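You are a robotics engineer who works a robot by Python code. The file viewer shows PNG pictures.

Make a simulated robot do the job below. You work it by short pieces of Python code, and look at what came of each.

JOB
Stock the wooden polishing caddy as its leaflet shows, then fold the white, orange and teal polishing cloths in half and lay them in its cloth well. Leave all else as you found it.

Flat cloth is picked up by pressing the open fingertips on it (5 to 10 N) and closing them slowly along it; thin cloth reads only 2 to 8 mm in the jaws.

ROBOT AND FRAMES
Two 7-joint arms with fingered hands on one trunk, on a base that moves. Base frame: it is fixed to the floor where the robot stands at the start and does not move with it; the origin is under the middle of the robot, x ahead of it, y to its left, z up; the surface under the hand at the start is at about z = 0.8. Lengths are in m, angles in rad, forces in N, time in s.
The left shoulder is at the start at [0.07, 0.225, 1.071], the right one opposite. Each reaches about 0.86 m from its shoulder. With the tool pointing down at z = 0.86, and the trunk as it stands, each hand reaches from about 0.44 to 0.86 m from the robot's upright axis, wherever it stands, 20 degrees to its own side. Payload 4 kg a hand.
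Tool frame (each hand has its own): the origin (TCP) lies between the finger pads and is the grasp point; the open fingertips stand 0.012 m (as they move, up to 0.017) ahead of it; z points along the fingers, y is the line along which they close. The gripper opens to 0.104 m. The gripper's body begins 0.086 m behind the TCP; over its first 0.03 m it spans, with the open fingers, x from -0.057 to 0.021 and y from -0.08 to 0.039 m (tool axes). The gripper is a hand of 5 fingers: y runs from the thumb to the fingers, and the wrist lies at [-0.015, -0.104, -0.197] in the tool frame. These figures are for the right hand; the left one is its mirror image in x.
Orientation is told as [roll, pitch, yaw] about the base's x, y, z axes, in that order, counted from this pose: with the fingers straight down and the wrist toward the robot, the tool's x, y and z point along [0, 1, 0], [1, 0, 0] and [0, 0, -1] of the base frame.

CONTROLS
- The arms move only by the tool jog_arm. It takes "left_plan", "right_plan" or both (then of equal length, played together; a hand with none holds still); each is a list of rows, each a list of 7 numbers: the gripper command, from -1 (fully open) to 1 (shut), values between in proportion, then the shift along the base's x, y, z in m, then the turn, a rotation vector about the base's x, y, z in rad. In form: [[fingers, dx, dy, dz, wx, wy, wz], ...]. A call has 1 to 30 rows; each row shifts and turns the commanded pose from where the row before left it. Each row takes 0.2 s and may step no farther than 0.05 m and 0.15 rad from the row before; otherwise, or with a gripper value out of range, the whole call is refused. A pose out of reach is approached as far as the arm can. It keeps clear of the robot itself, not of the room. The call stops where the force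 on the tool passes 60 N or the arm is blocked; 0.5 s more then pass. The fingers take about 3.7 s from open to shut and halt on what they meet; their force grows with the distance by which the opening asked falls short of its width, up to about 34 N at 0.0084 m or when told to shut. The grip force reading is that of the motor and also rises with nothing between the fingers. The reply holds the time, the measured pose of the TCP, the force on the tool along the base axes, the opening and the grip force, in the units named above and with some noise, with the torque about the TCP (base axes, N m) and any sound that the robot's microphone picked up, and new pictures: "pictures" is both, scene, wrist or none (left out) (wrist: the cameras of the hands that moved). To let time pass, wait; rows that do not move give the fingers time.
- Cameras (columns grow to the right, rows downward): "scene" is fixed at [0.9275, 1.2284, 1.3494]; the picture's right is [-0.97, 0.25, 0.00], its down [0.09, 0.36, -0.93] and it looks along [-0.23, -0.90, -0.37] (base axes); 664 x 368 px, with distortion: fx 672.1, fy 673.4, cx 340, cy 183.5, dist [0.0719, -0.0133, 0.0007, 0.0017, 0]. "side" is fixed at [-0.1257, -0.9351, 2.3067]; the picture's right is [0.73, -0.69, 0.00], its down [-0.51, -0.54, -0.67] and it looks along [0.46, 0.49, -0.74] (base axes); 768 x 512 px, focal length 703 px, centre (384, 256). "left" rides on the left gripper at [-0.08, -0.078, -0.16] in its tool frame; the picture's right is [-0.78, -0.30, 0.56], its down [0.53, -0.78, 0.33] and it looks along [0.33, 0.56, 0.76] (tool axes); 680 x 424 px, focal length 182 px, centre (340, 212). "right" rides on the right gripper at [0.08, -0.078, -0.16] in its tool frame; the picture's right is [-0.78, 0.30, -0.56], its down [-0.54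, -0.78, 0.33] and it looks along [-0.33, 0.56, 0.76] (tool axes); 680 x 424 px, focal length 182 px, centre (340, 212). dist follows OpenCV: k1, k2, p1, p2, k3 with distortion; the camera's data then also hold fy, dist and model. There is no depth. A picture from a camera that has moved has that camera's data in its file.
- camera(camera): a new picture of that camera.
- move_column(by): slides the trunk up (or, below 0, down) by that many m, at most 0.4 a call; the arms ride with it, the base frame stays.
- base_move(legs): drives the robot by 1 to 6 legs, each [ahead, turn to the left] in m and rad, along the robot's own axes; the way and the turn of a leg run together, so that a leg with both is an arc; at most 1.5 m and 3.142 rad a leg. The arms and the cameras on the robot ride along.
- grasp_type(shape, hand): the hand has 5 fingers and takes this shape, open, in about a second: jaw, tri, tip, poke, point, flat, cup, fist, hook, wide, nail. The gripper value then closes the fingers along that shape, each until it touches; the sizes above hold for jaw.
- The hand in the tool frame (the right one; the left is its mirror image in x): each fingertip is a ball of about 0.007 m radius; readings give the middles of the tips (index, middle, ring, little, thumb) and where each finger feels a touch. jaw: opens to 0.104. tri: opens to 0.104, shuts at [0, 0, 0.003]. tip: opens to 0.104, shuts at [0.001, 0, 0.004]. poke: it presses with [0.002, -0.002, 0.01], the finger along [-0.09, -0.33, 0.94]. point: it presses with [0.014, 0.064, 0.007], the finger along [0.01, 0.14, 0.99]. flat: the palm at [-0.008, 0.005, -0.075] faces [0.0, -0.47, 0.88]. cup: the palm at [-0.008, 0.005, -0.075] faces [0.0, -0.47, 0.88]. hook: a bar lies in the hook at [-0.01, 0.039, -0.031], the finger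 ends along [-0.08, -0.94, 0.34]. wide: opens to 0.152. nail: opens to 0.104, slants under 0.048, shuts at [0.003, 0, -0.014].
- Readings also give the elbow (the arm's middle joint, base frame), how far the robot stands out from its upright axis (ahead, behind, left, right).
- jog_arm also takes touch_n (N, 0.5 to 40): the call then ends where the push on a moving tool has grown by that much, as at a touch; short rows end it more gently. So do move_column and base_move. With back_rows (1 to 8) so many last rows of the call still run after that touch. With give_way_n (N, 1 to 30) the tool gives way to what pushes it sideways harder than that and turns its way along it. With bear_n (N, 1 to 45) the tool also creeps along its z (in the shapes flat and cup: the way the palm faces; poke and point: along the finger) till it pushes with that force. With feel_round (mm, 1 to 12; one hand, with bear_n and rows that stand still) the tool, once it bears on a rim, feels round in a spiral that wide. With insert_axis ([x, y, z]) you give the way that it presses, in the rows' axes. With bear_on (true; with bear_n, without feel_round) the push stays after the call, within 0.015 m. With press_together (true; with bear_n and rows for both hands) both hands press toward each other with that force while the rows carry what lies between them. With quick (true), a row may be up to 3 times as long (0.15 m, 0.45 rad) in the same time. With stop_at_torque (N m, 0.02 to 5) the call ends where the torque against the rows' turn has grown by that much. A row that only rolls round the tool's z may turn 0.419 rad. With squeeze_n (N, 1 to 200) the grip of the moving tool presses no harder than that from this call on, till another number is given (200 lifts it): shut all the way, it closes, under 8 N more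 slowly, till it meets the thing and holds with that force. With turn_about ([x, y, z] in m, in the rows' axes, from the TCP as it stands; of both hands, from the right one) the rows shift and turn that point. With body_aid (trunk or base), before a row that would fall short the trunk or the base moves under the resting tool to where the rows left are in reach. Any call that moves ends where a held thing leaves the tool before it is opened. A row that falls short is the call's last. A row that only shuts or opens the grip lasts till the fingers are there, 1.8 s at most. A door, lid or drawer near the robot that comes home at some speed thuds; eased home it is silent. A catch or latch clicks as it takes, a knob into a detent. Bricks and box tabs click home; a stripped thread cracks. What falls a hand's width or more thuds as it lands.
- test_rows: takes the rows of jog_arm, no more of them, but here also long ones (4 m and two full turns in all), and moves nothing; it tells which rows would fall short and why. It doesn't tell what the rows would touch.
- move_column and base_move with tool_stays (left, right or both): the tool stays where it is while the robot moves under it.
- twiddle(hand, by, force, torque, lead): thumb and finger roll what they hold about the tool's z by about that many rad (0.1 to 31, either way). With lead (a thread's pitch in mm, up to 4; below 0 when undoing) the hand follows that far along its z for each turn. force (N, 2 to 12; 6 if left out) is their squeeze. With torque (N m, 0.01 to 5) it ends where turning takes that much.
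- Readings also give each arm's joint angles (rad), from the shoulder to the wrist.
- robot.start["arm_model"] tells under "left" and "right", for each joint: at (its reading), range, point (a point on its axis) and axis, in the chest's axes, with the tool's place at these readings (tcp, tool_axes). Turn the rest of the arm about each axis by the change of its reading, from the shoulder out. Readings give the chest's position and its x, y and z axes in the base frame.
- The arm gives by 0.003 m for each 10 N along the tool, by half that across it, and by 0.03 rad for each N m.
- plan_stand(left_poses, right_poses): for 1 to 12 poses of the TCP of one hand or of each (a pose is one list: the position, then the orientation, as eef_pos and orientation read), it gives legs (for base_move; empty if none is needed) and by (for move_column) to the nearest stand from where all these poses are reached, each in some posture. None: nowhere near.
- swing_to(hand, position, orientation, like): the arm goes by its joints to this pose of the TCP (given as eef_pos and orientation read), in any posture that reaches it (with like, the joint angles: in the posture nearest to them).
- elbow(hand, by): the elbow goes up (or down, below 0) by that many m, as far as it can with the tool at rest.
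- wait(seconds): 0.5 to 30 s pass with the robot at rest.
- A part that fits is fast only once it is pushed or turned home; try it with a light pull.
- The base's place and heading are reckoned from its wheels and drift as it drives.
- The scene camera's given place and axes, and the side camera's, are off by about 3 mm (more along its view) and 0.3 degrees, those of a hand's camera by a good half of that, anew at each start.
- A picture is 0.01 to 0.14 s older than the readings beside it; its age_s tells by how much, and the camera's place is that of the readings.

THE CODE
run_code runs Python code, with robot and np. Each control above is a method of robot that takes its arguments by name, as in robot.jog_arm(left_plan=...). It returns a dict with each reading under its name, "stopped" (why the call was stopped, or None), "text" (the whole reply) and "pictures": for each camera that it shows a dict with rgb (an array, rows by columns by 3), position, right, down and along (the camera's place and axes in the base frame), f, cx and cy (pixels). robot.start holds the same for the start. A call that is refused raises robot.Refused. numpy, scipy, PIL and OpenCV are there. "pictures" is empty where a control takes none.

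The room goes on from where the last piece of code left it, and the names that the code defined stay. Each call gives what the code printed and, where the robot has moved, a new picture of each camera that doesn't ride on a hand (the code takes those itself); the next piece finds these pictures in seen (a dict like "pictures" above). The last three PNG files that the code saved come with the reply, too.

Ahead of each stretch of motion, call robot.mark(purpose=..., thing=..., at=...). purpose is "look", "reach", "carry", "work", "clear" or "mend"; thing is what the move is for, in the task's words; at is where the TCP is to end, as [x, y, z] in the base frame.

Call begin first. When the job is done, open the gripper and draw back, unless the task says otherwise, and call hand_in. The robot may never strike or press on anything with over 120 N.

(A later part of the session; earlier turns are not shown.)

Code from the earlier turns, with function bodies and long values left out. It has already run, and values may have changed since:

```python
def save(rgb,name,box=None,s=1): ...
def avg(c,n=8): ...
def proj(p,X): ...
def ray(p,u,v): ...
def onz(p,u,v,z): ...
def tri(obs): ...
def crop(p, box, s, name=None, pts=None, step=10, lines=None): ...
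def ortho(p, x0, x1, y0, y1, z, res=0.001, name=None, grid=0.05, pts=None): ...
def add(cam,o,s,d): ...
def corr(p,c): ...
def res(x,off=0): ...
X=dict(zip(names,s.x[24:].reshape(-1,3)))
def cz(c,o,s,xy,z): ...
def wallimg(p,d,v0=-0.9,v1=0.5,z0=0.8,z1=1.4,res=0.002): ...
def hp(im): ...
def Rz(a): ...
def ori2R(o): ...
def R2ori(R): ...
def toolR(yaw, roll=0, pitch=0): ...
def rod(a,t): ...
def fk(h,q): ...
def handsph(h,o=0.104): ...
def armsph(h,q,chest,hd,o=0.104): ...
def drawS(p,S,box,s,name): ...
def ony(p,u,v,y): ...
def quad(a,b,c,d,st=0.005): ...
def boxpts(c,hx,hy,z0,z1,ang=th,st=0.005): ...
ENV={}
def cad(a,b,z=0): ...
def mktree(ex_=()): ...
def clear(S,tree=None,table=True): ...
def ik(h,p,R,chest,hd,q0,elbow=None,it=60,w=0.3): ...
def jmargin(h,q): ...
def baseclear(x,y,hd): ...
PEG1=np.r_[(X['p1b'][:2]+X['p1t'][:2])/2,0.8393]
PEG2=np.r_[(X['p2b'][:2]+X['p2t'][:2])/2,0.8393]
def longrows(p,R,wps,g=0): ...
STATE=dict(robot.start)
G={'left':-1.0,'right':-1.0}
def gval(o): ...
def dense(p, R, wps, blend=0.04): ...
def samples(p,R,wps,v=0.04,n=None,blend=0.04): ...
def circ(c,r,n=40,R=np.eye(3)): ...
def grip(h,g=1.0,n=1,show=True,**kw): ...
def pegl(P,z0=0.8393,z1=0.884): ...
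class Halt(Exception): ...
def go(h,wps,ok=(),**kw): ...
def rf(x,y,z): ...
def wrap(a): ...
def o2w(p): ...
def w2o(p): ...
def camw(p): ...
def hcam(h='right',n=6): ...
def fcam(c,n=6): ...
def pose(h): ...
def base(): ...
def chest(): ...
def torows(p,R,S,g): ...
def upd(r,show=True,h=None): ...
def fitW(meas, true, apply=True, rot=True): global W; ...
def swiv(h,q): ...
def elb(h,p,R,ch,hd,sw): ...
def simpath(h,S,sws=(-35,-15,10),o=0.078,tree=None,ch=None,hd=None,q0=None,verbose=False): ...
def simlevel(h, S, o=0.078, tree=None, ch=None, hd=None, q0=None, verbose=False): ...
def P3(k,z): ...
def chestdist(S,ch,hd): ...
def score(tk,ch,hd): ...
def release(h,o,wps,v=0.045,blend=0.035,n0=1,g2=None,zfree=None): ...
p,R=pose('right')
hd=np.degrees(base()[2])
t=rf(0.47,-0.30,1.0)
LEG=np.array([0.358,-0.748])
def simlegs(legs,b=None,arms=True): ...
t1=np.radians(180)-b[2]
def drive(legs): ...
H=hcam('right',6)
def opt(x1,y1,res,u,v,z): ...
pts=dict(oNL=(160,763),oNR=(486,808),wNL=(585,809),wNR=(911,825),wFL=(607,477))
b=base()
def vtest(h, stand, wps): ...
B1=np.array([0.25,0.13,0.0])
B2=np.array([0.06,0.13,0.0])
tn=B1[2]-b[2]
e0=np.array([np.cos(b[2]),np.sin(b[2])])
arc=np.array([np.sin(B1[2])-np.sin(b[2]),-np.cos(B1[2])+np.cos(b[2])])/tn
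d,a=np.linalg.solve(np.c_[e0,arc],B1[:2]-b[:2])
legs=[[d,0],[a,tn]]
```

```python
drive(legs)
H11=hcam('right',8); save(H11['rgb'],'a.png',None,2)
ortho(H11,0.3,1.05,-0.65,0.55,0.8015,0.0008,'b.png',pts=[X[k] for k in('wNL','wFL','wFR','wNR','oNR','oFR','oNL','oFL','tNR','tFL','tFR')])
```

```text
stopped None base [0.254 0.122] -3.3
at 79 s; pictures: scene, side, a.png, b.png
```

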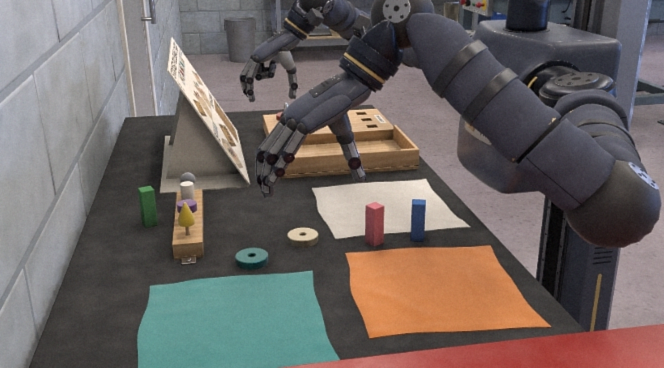

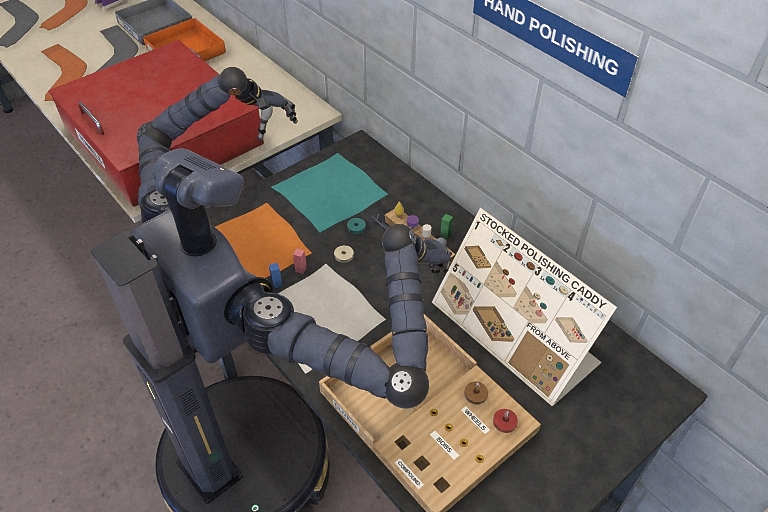

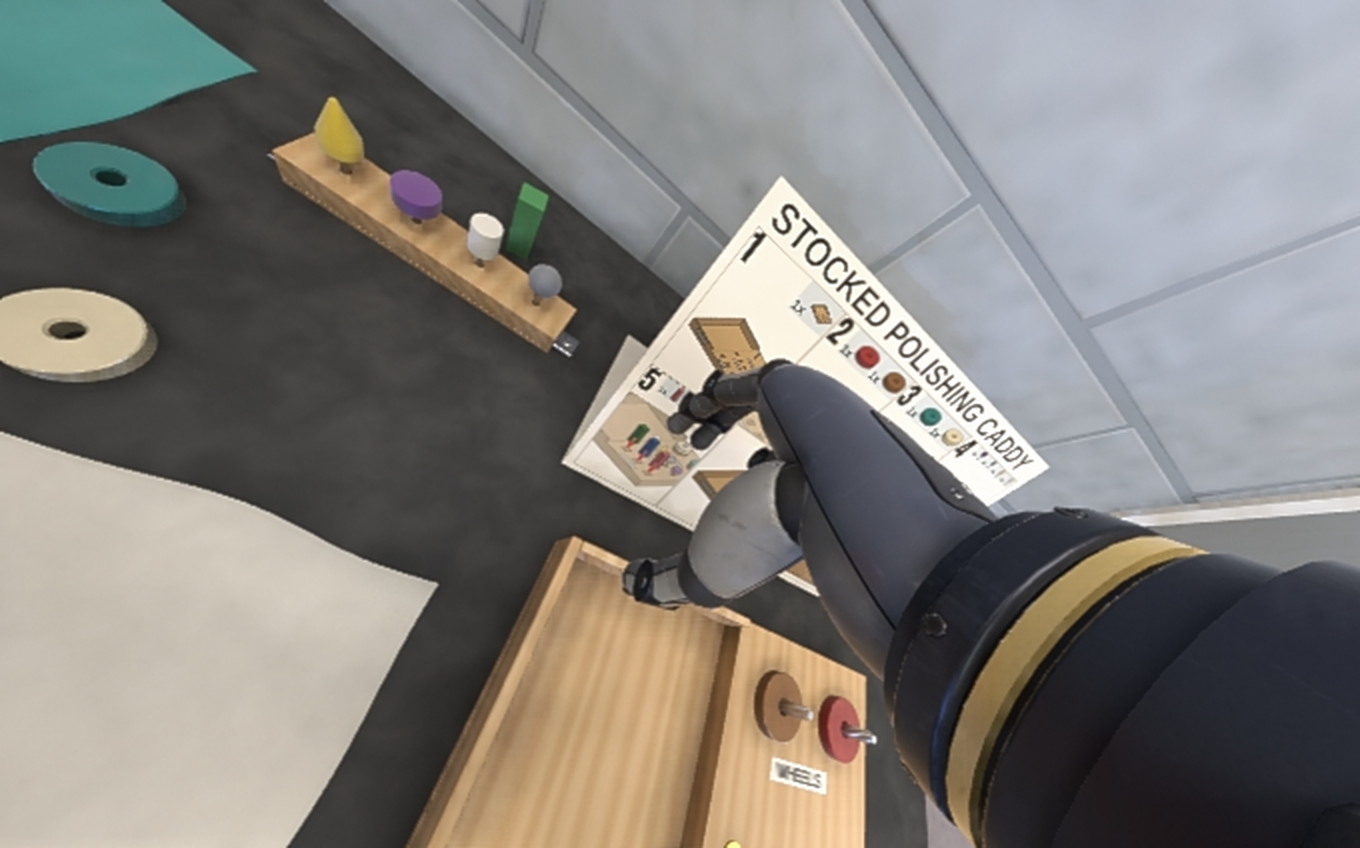

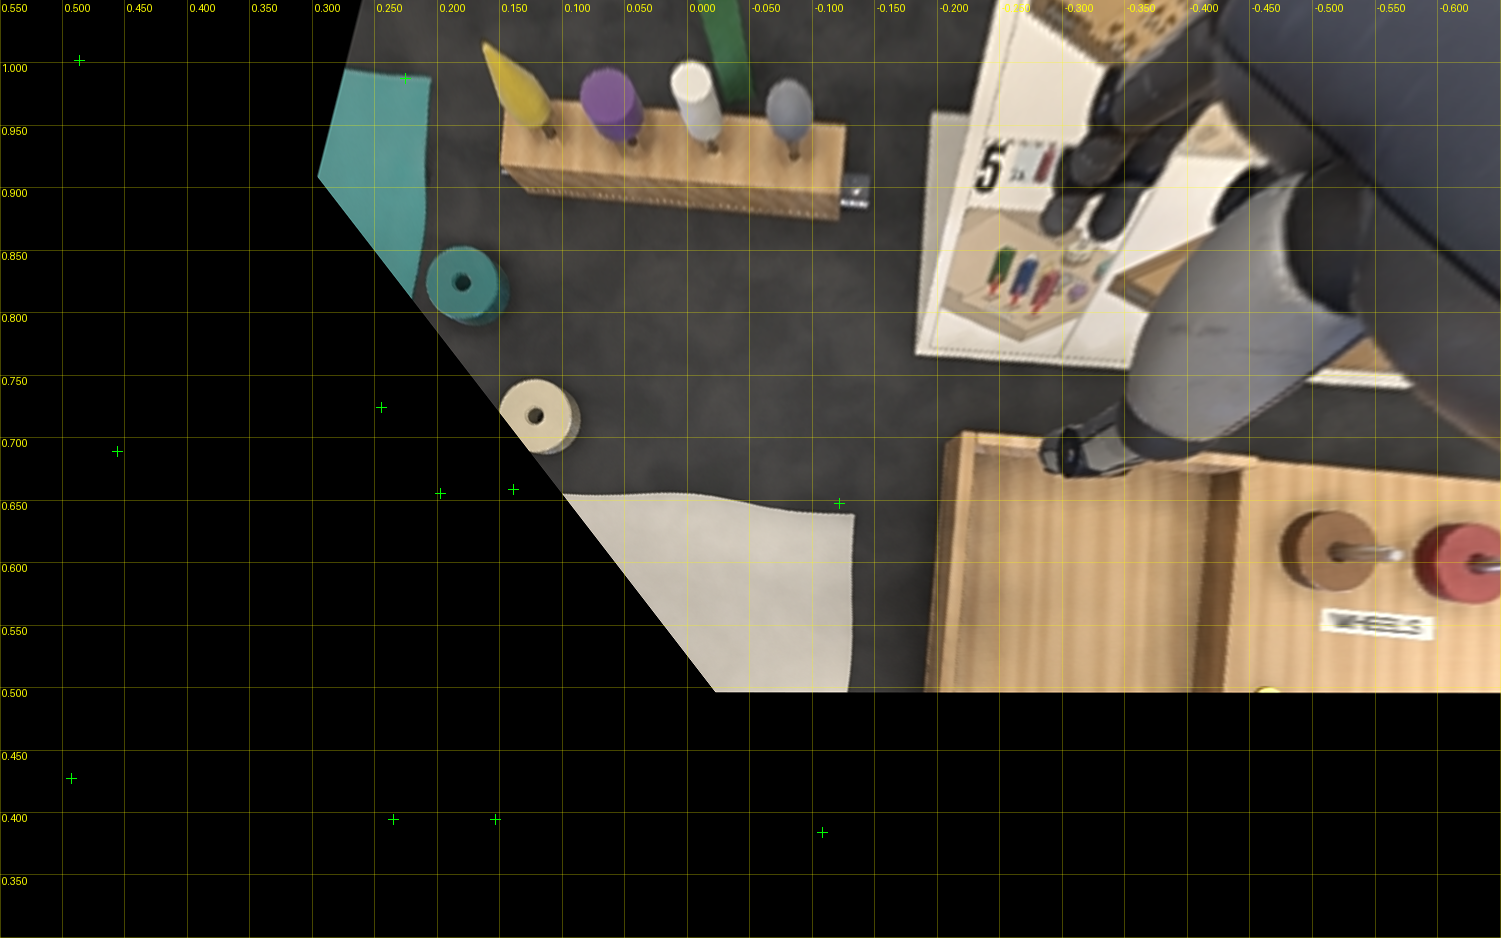

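```python
def lift(Hc,q,z): c=Hc['position']; return c+(q-c)*(z-c[2])/(q[2]-c[2])
pts=dict(tFR=(431,77),wFR=(854,514),teal=(463,282),cream=(536,415),lW=(1377,624),white=(691,81),purple=(607,95),yel=(484,42))
print(np.round(1000*fitW([lift(H11,opt(1.05,0.55,0.0008,u,v,0.8015),X[k][2]) for k,(u,v) in pts.items()],[X[k] for k in pts]),1).tolist()); print(base())
T=X['teal']; RT=toolR(35)
wps=[([0.76,0.03,0.97],toolR(20),0.1),(np.r_[T[:2]+[-0.005,-0.005],0.91],RT,0.04),(np.r_[T[:2],0.84],RT)]
S=go('right',wps,test=True); simlevel('right',S)
robot.mark(purpose='reach',thing='teal wheel',at=[float(a) for a in w2o(T)])
r=go('right',wps,g=gval(0.076))
H=hcam()
crop(H,(240,160,420,340),6,'a.png',lines=[circ(T,0.028),circ(T,0.0065)])
```

```text
drift deg 1.59 shift mm [ 4.5 16.7] resid mm 1.2
[[-0.7, 0.5], [-0.5, 0.6], [-0.3, -0.3], [0.1, -0.8], [-0.8, -1.0], [0.5, 0.1], [1.2, 1.2], [0.6, -0.3]]
[ 0.25537548  0.12323135 -0.0292985 ]
14 ['every row is in reach', 'right fingertips at the last pose, as now bent (base frame): [[0.916, 0.137, 0.836], [0.925, 0.122, 0.836], [0.889, 0.083, 0.896], [0.894, 0.072, 0.902], [0.845, 0.087, 0.837]]']
level hand 0.040 (sph 3,row 13) arm 0.155 (sph 21,row 12) jm 0.33 (j4,row 1) err 0.0000 D 0.33..0.48
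right pos [0.8175 0.1872 0.8402] ori [ 0.   0.1 34.8] F [-0.4, 0.7, 0.3] open 0.0764 grip 0.0
t 81.8 stopped: None []
at 82 s; pictures: scene, side, a.png
```

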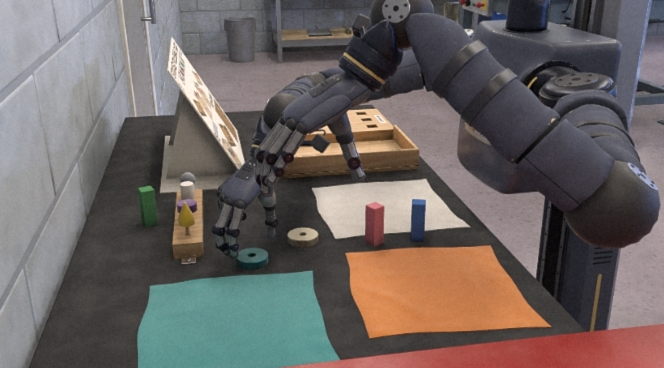

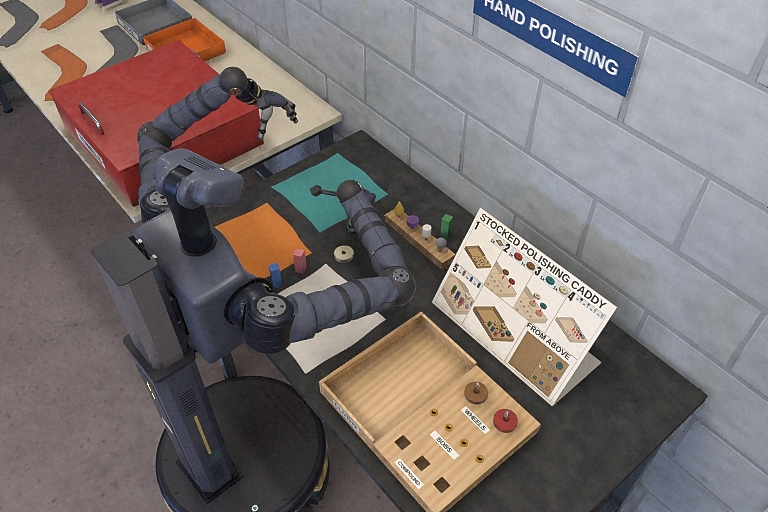

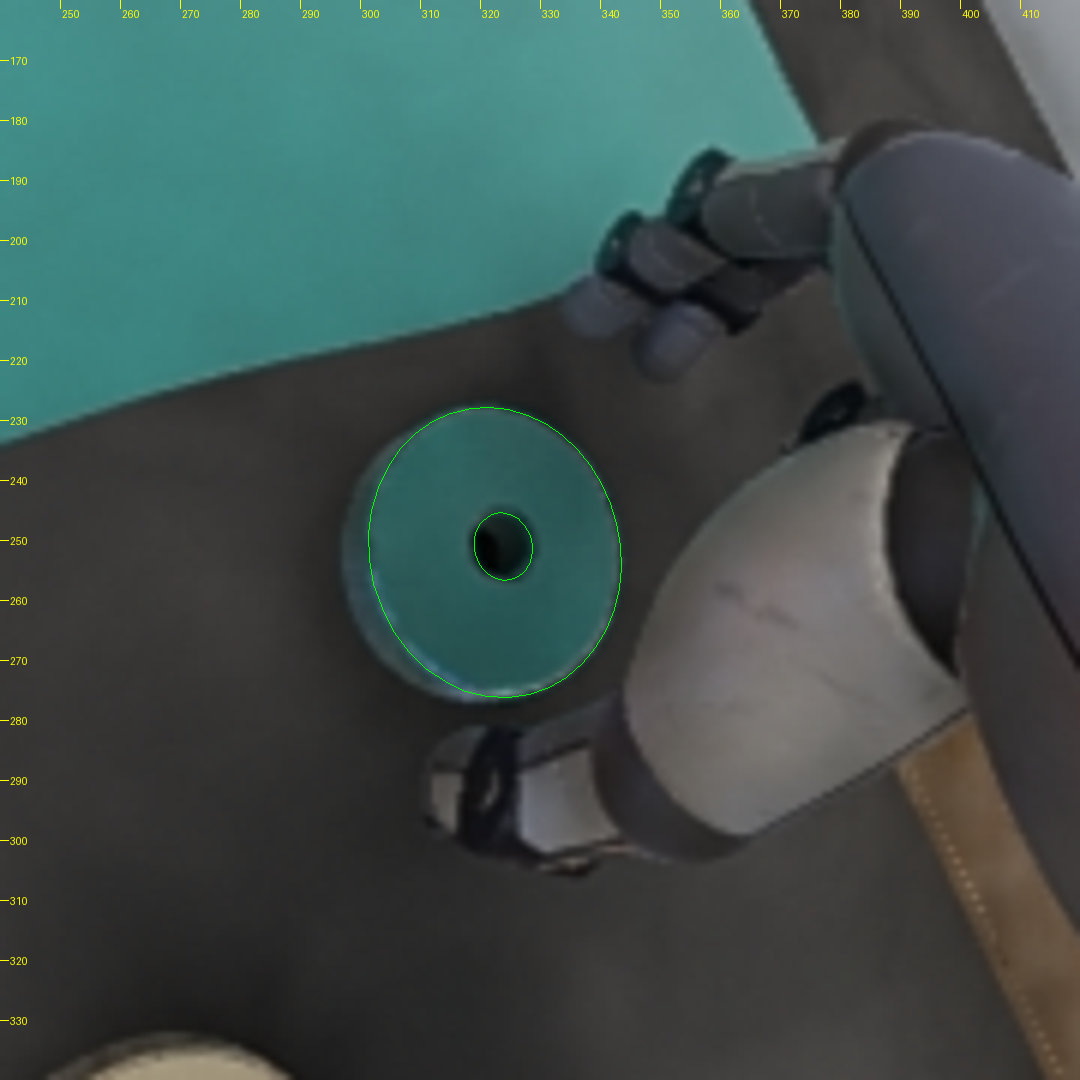

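```python
RT=toolR(30)
r=go('right',[(np.r_[T[:2],0.8137],RT)],v=0.008)
r=grip('right',1.0,2,squeeze_n=12)
assert STATE['right_opening']>0.04
RP=toolR(-20)
wps=[(np.r_[T[:2],0.87],RT,0.03),([0.70,-0.02,0.94],toolR(15),0.1),(np.r_[PEG2[:2]+[0,0.03],0.94],RP,0.03),(np.r_[PEG2[:2],0.909],RP)]
S=go('right',wps,test=True,v=0.045); simlevel('right',S,o=0.056)
robot.mark(purpose='carry',thing='teal wheel',at=[float(a) for a in w2o(np.r_[PEG2[:2],0.868])])
r=go('right',wps,v=0.045)
H=hcam(); p,R=pose('right')
crop(H,(170,150,420,424),5,'a.png',lines=[circ(p,0.028),circ(p,0.0065)]+pegl(PEG1)+pegl(PEG2)+[circ(X[k],0.009) for k in('b1','b2','b3','b4')])
ortho(H,0.43,0.73,-0.65,-0.35,0.8413,0.00025,'c.png',pts=[X[k] for k in('b1','b2','b3','b4','s1','s2','s3','cFR','lW','lB','lC')])
```

```text
right pos [0.8181 0.186  0.8135] ori [-0.2 -0.1 30.3] F [-0.9, -0.1, -0.1] open 0.0764 grip 0.0
t 83.3 stopped: None []
right pos [0.818  0.186  0.8135] ori [-0.2 -0.1 30.3] F [-0.9, -0.1, -0.1] open 0.0472 grip 11.9
t 85.4 stopped: None []
{'right_fingertips': [[0.0093, 0.0301, 0.0033], [-0.0092, 0.0301, 0.004], [-0.0252, -0.0074, -0.0613], [-0.0361, -0.0082, -0.0668], [0.0003, -0.0343, 0.0032]], 'right_touch': [[0.0069, 0.0258, 0.0041], [-0.0078, 0.0245, 0.004], None, None, [-0.0006, -0.0289, 0.0036]]}
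21 ['every row is in reach', 'right fingertips at the last pose, as now bent (base frame): [[0.651, -0.607, 0.905], [0.643, -0.623, 0.905], [0.603, -0.622, 0.971], [0.597, -0.631, 0.976], [0.59, -0.587, 0.906]]']
level hand 0.026 (sph 4,row 20) arm 0.151 (sph 21,row 1) jm 0.11 (j3,row 12) err 0.0000 D 0.28..0.48
right pos [ 0.624  -0.5456  0.9084] ori [  0.3   0.  -20.2] F [0.2, 1.1, 0.7] open 0.0472 grip 11.6
t 90.1 stopped: None []
at 90 s; pictures: scene, side, a.png, c.png
```

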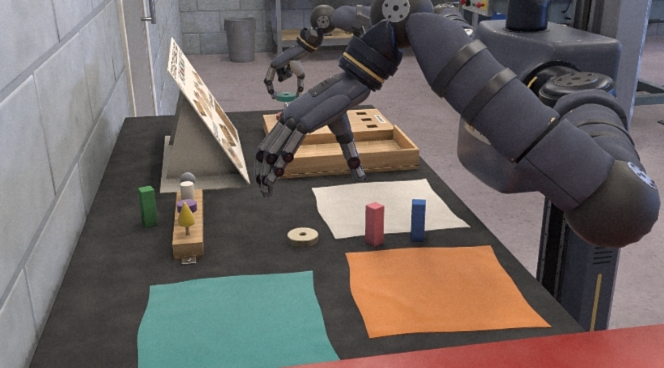

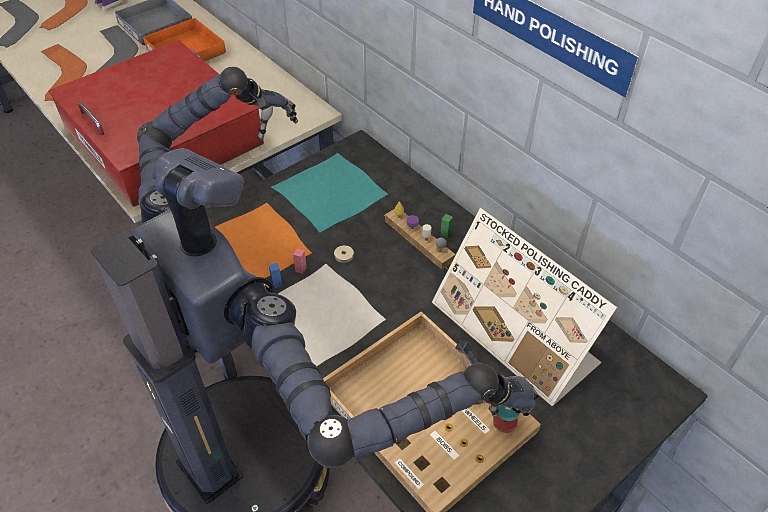

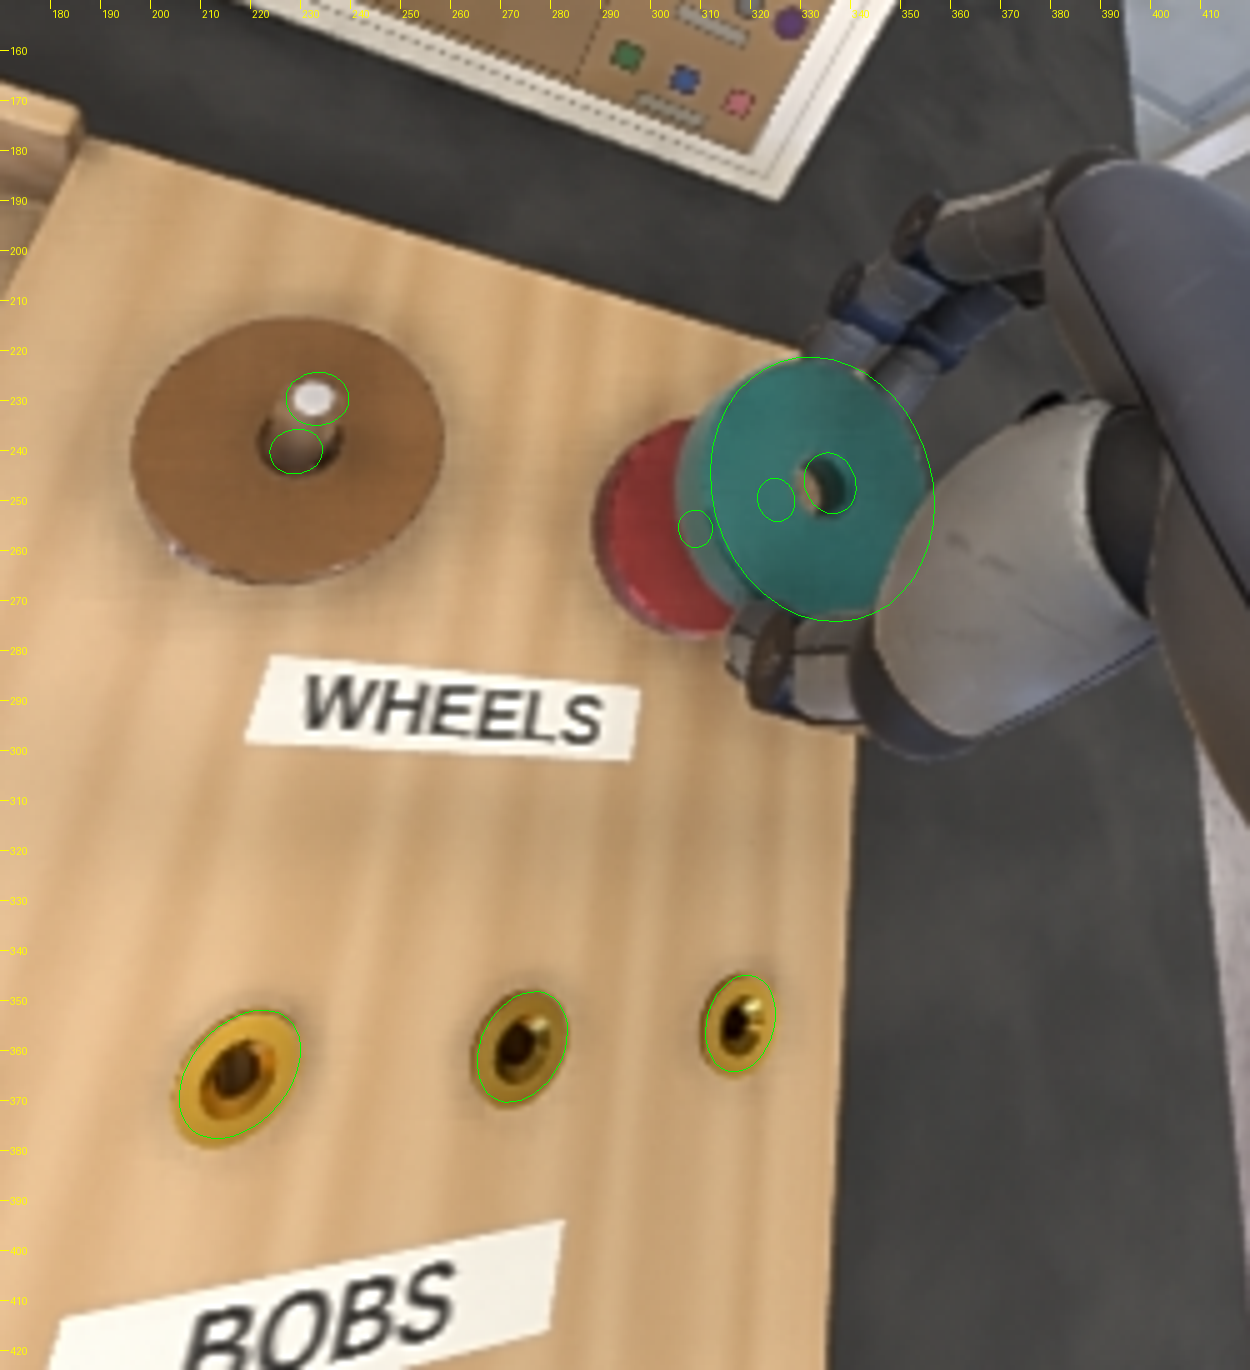

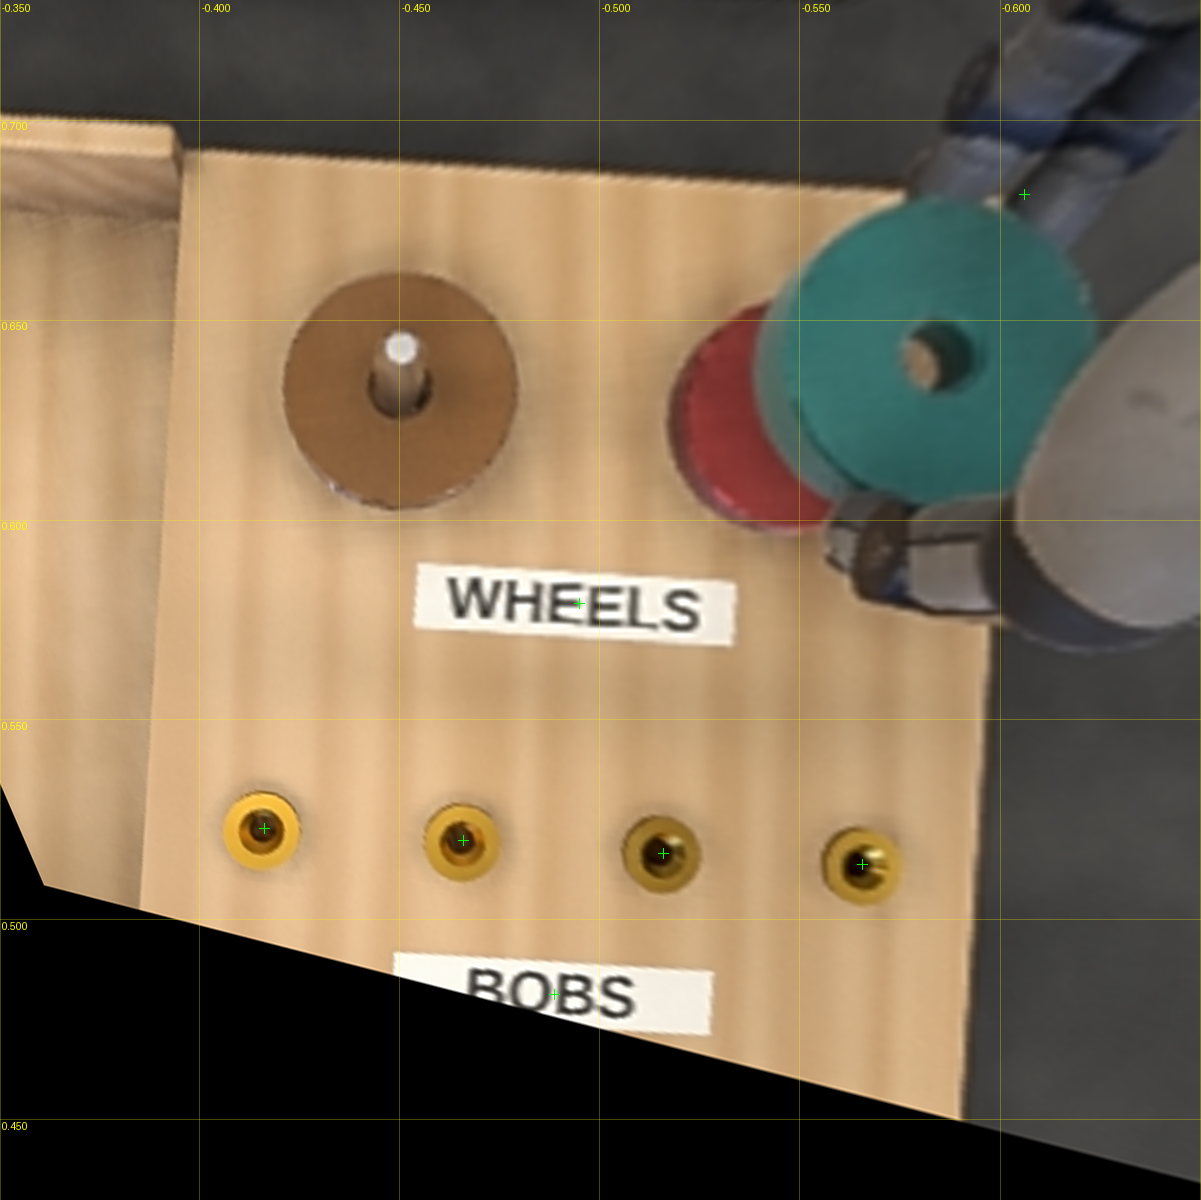

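```python
hole=onz(H,170+826/5,150+485/5,p[2]); off=hole-p; print(off)
t=PEG2[:2]+[-0.0002,0.0006]-off[:2]
r=go('right',[(np.r_[t,0.903],RP,0.002),(np.r_[t,0.865],RP)],v=0.005,touch_n=6,ok=('touch','push'))
p,R=pose('right'); assert p[2]<0.870
Cw=X['cream']; RT=toolR(25)
robot.mark(purpose='reach',thing='cream wheel',at=[float(a) for a in w2o(Cw)])
r=release('right',0.075,[(np.r_[p[:2],0.935],R,0.03),([0.70,-0.05,0.94],toolR(12),0.1),(np.r_[Cw[:2],0.90],RT,0.04),(np.r_[Cw[:2],0.835],RT)])
H=hcam()
crop(H,(240,160,420,340),6,'a.png',lines=[circ(Cw,0.028),circ(Cw,0.0065)])
crop(fcam('side'),(440,360,560,460),9,'b.png')
```

```text
[-0.00058347  0.00118504  0.        ]
right pos [ 0.6258 -0.5467  0.8669] ori [ -0.1  -0.1 -20. ] F [-0.8, 1.4, 4.3] open 0.0472 grip 12.0
t 92.7 stopped: None []
right pos [0.7162 0.128  0.8326] ori [-0.1  0.2 25. ] F [0.7, 1.1, 0.1] open 0.0752 grip 0.0
t 98.2 stopped: None []
at 98 s; pictures: scene, side, a.png, b.png
```

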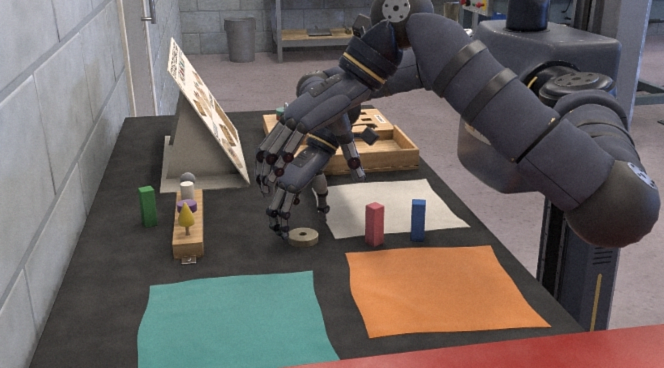

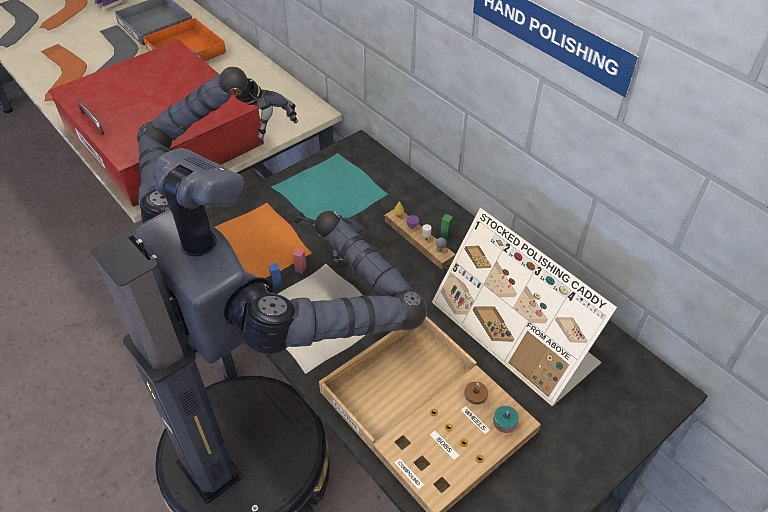

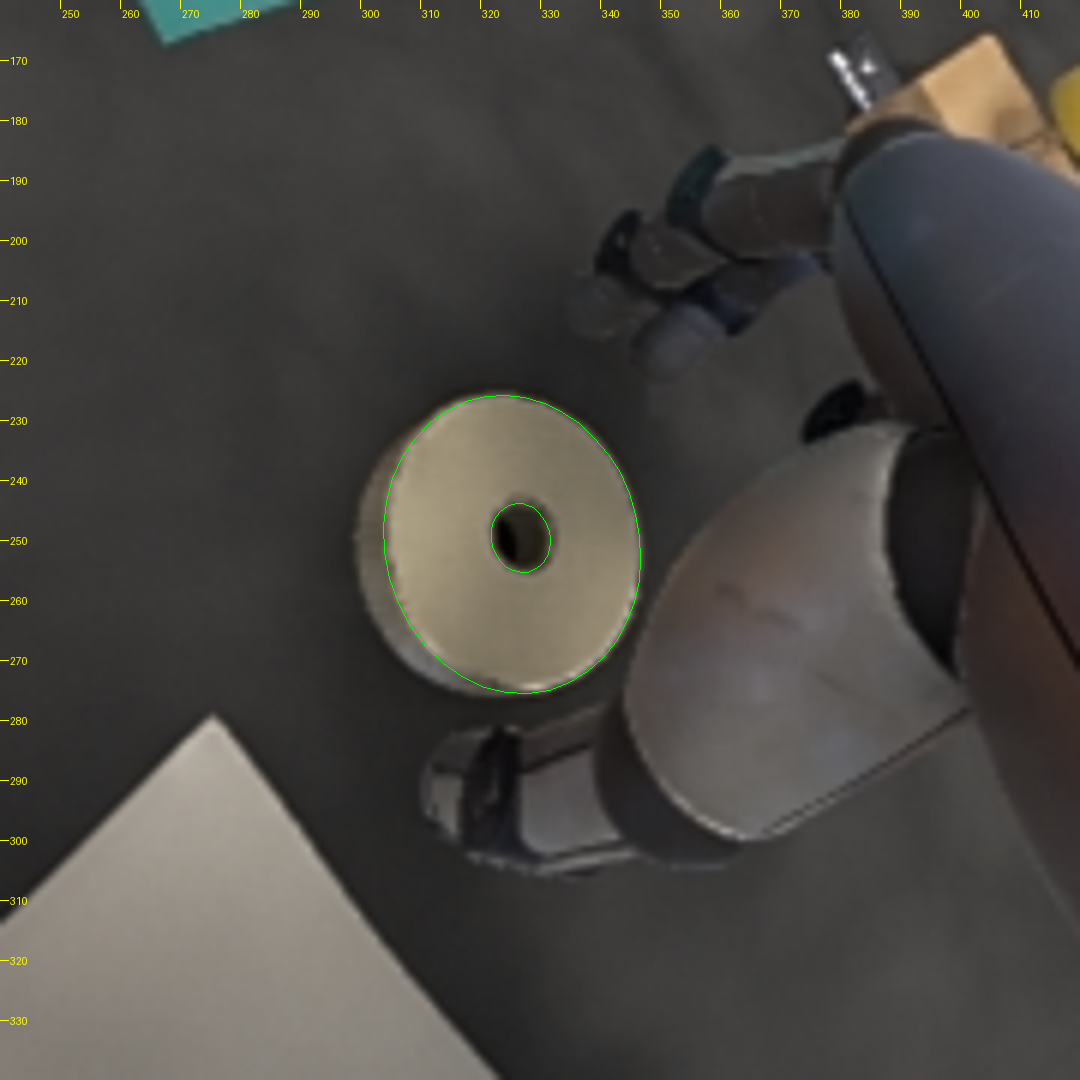

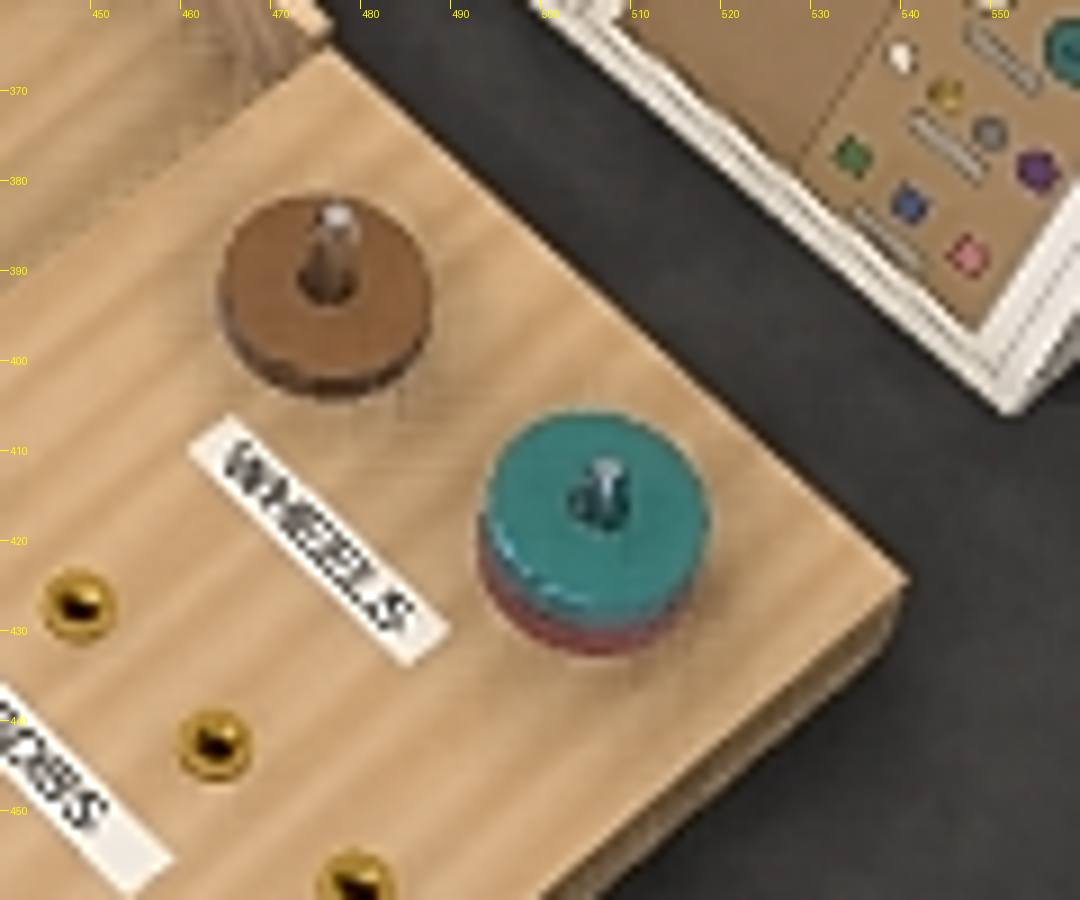

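```python
r=go('right',[(np.r_[Cw[:2],0.8137],RT)],v=0.008)
r=grip('right',1.0,2,squeeze_n=12)
assert STATE['right_opening']>0.04
RP=toolR(-12)
wps=[(np.r_[Cw[:2],0.89],RT,0.04),([0.70,-0.05,0.935],toolR(12),0.1),(np.r_[PEG1[:2]+[0,0.02],0.935],RP,0.025),(np.r_[PEG1[:2],0.909],RP)]
robot.mark(purpose='carry',thing='cream wheel',at=[float(a) for a in w2o(np.r_[PEG1[:2],0.868])])
r=go('right',wps,v=0.045)
H=hcam(); p,R=pose('right')
crop(H,(240,160,420,340),6,'a.png',lines=[circ(p,0.028),circ(p,0.0065),circ(np.r_[PEG1[:2],0.853],0.028)]+pegl(PEG1))
ortho(H,0.43,0.73,-0.65,-0.35,0.8413,0.0003,'c.png',pts=[X[k] for k in('b1','b2','b3','b4','s1','s2','s3','cFR','lW','lB','lC')])
crop(H11,(130,30,300,180),9,'b.png')
```

```text
right pos [0.7163 0.1269 0.8147] ori [ 0.   0.2 25. ] F [1.2, 1.2, 1.0] open 0.0752 grip 0.1
t 99.3 stopped: None []
right pos [0.7164 0.1271 0.8144] ori [ 0.   0.2 25. ] F [1.2, 1.2, 1.0] open 0.0478 grip 11.9
t 101.4 stopped: None []
{'right_fingertips': [[0.0088, 0.03, 0.0038], [-0.0092, 0.0297, 0.0045], [-0.0252, -0.0069, -0.0623], [-0.0363, -0.0078, -0.0683], [0.0, -0.0335, 0.0032]], 'right_touch': [[0.0067, 0.026, 0.0039], [-0.0083, 0.0248, 0.0042], None, None, [-0.0002, -0.0278, 0.0028]]}
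right pos [ 0.6306 -0.4496  0.9087] ori [  0.1  -0.2 -11.9] F [-0.4, 0.5, -0.2] open 0.0476 grip 12.0
t 105.5 stopped: None []
at 105 s; pictures: scene, side, a.png, c.png, b.png
```

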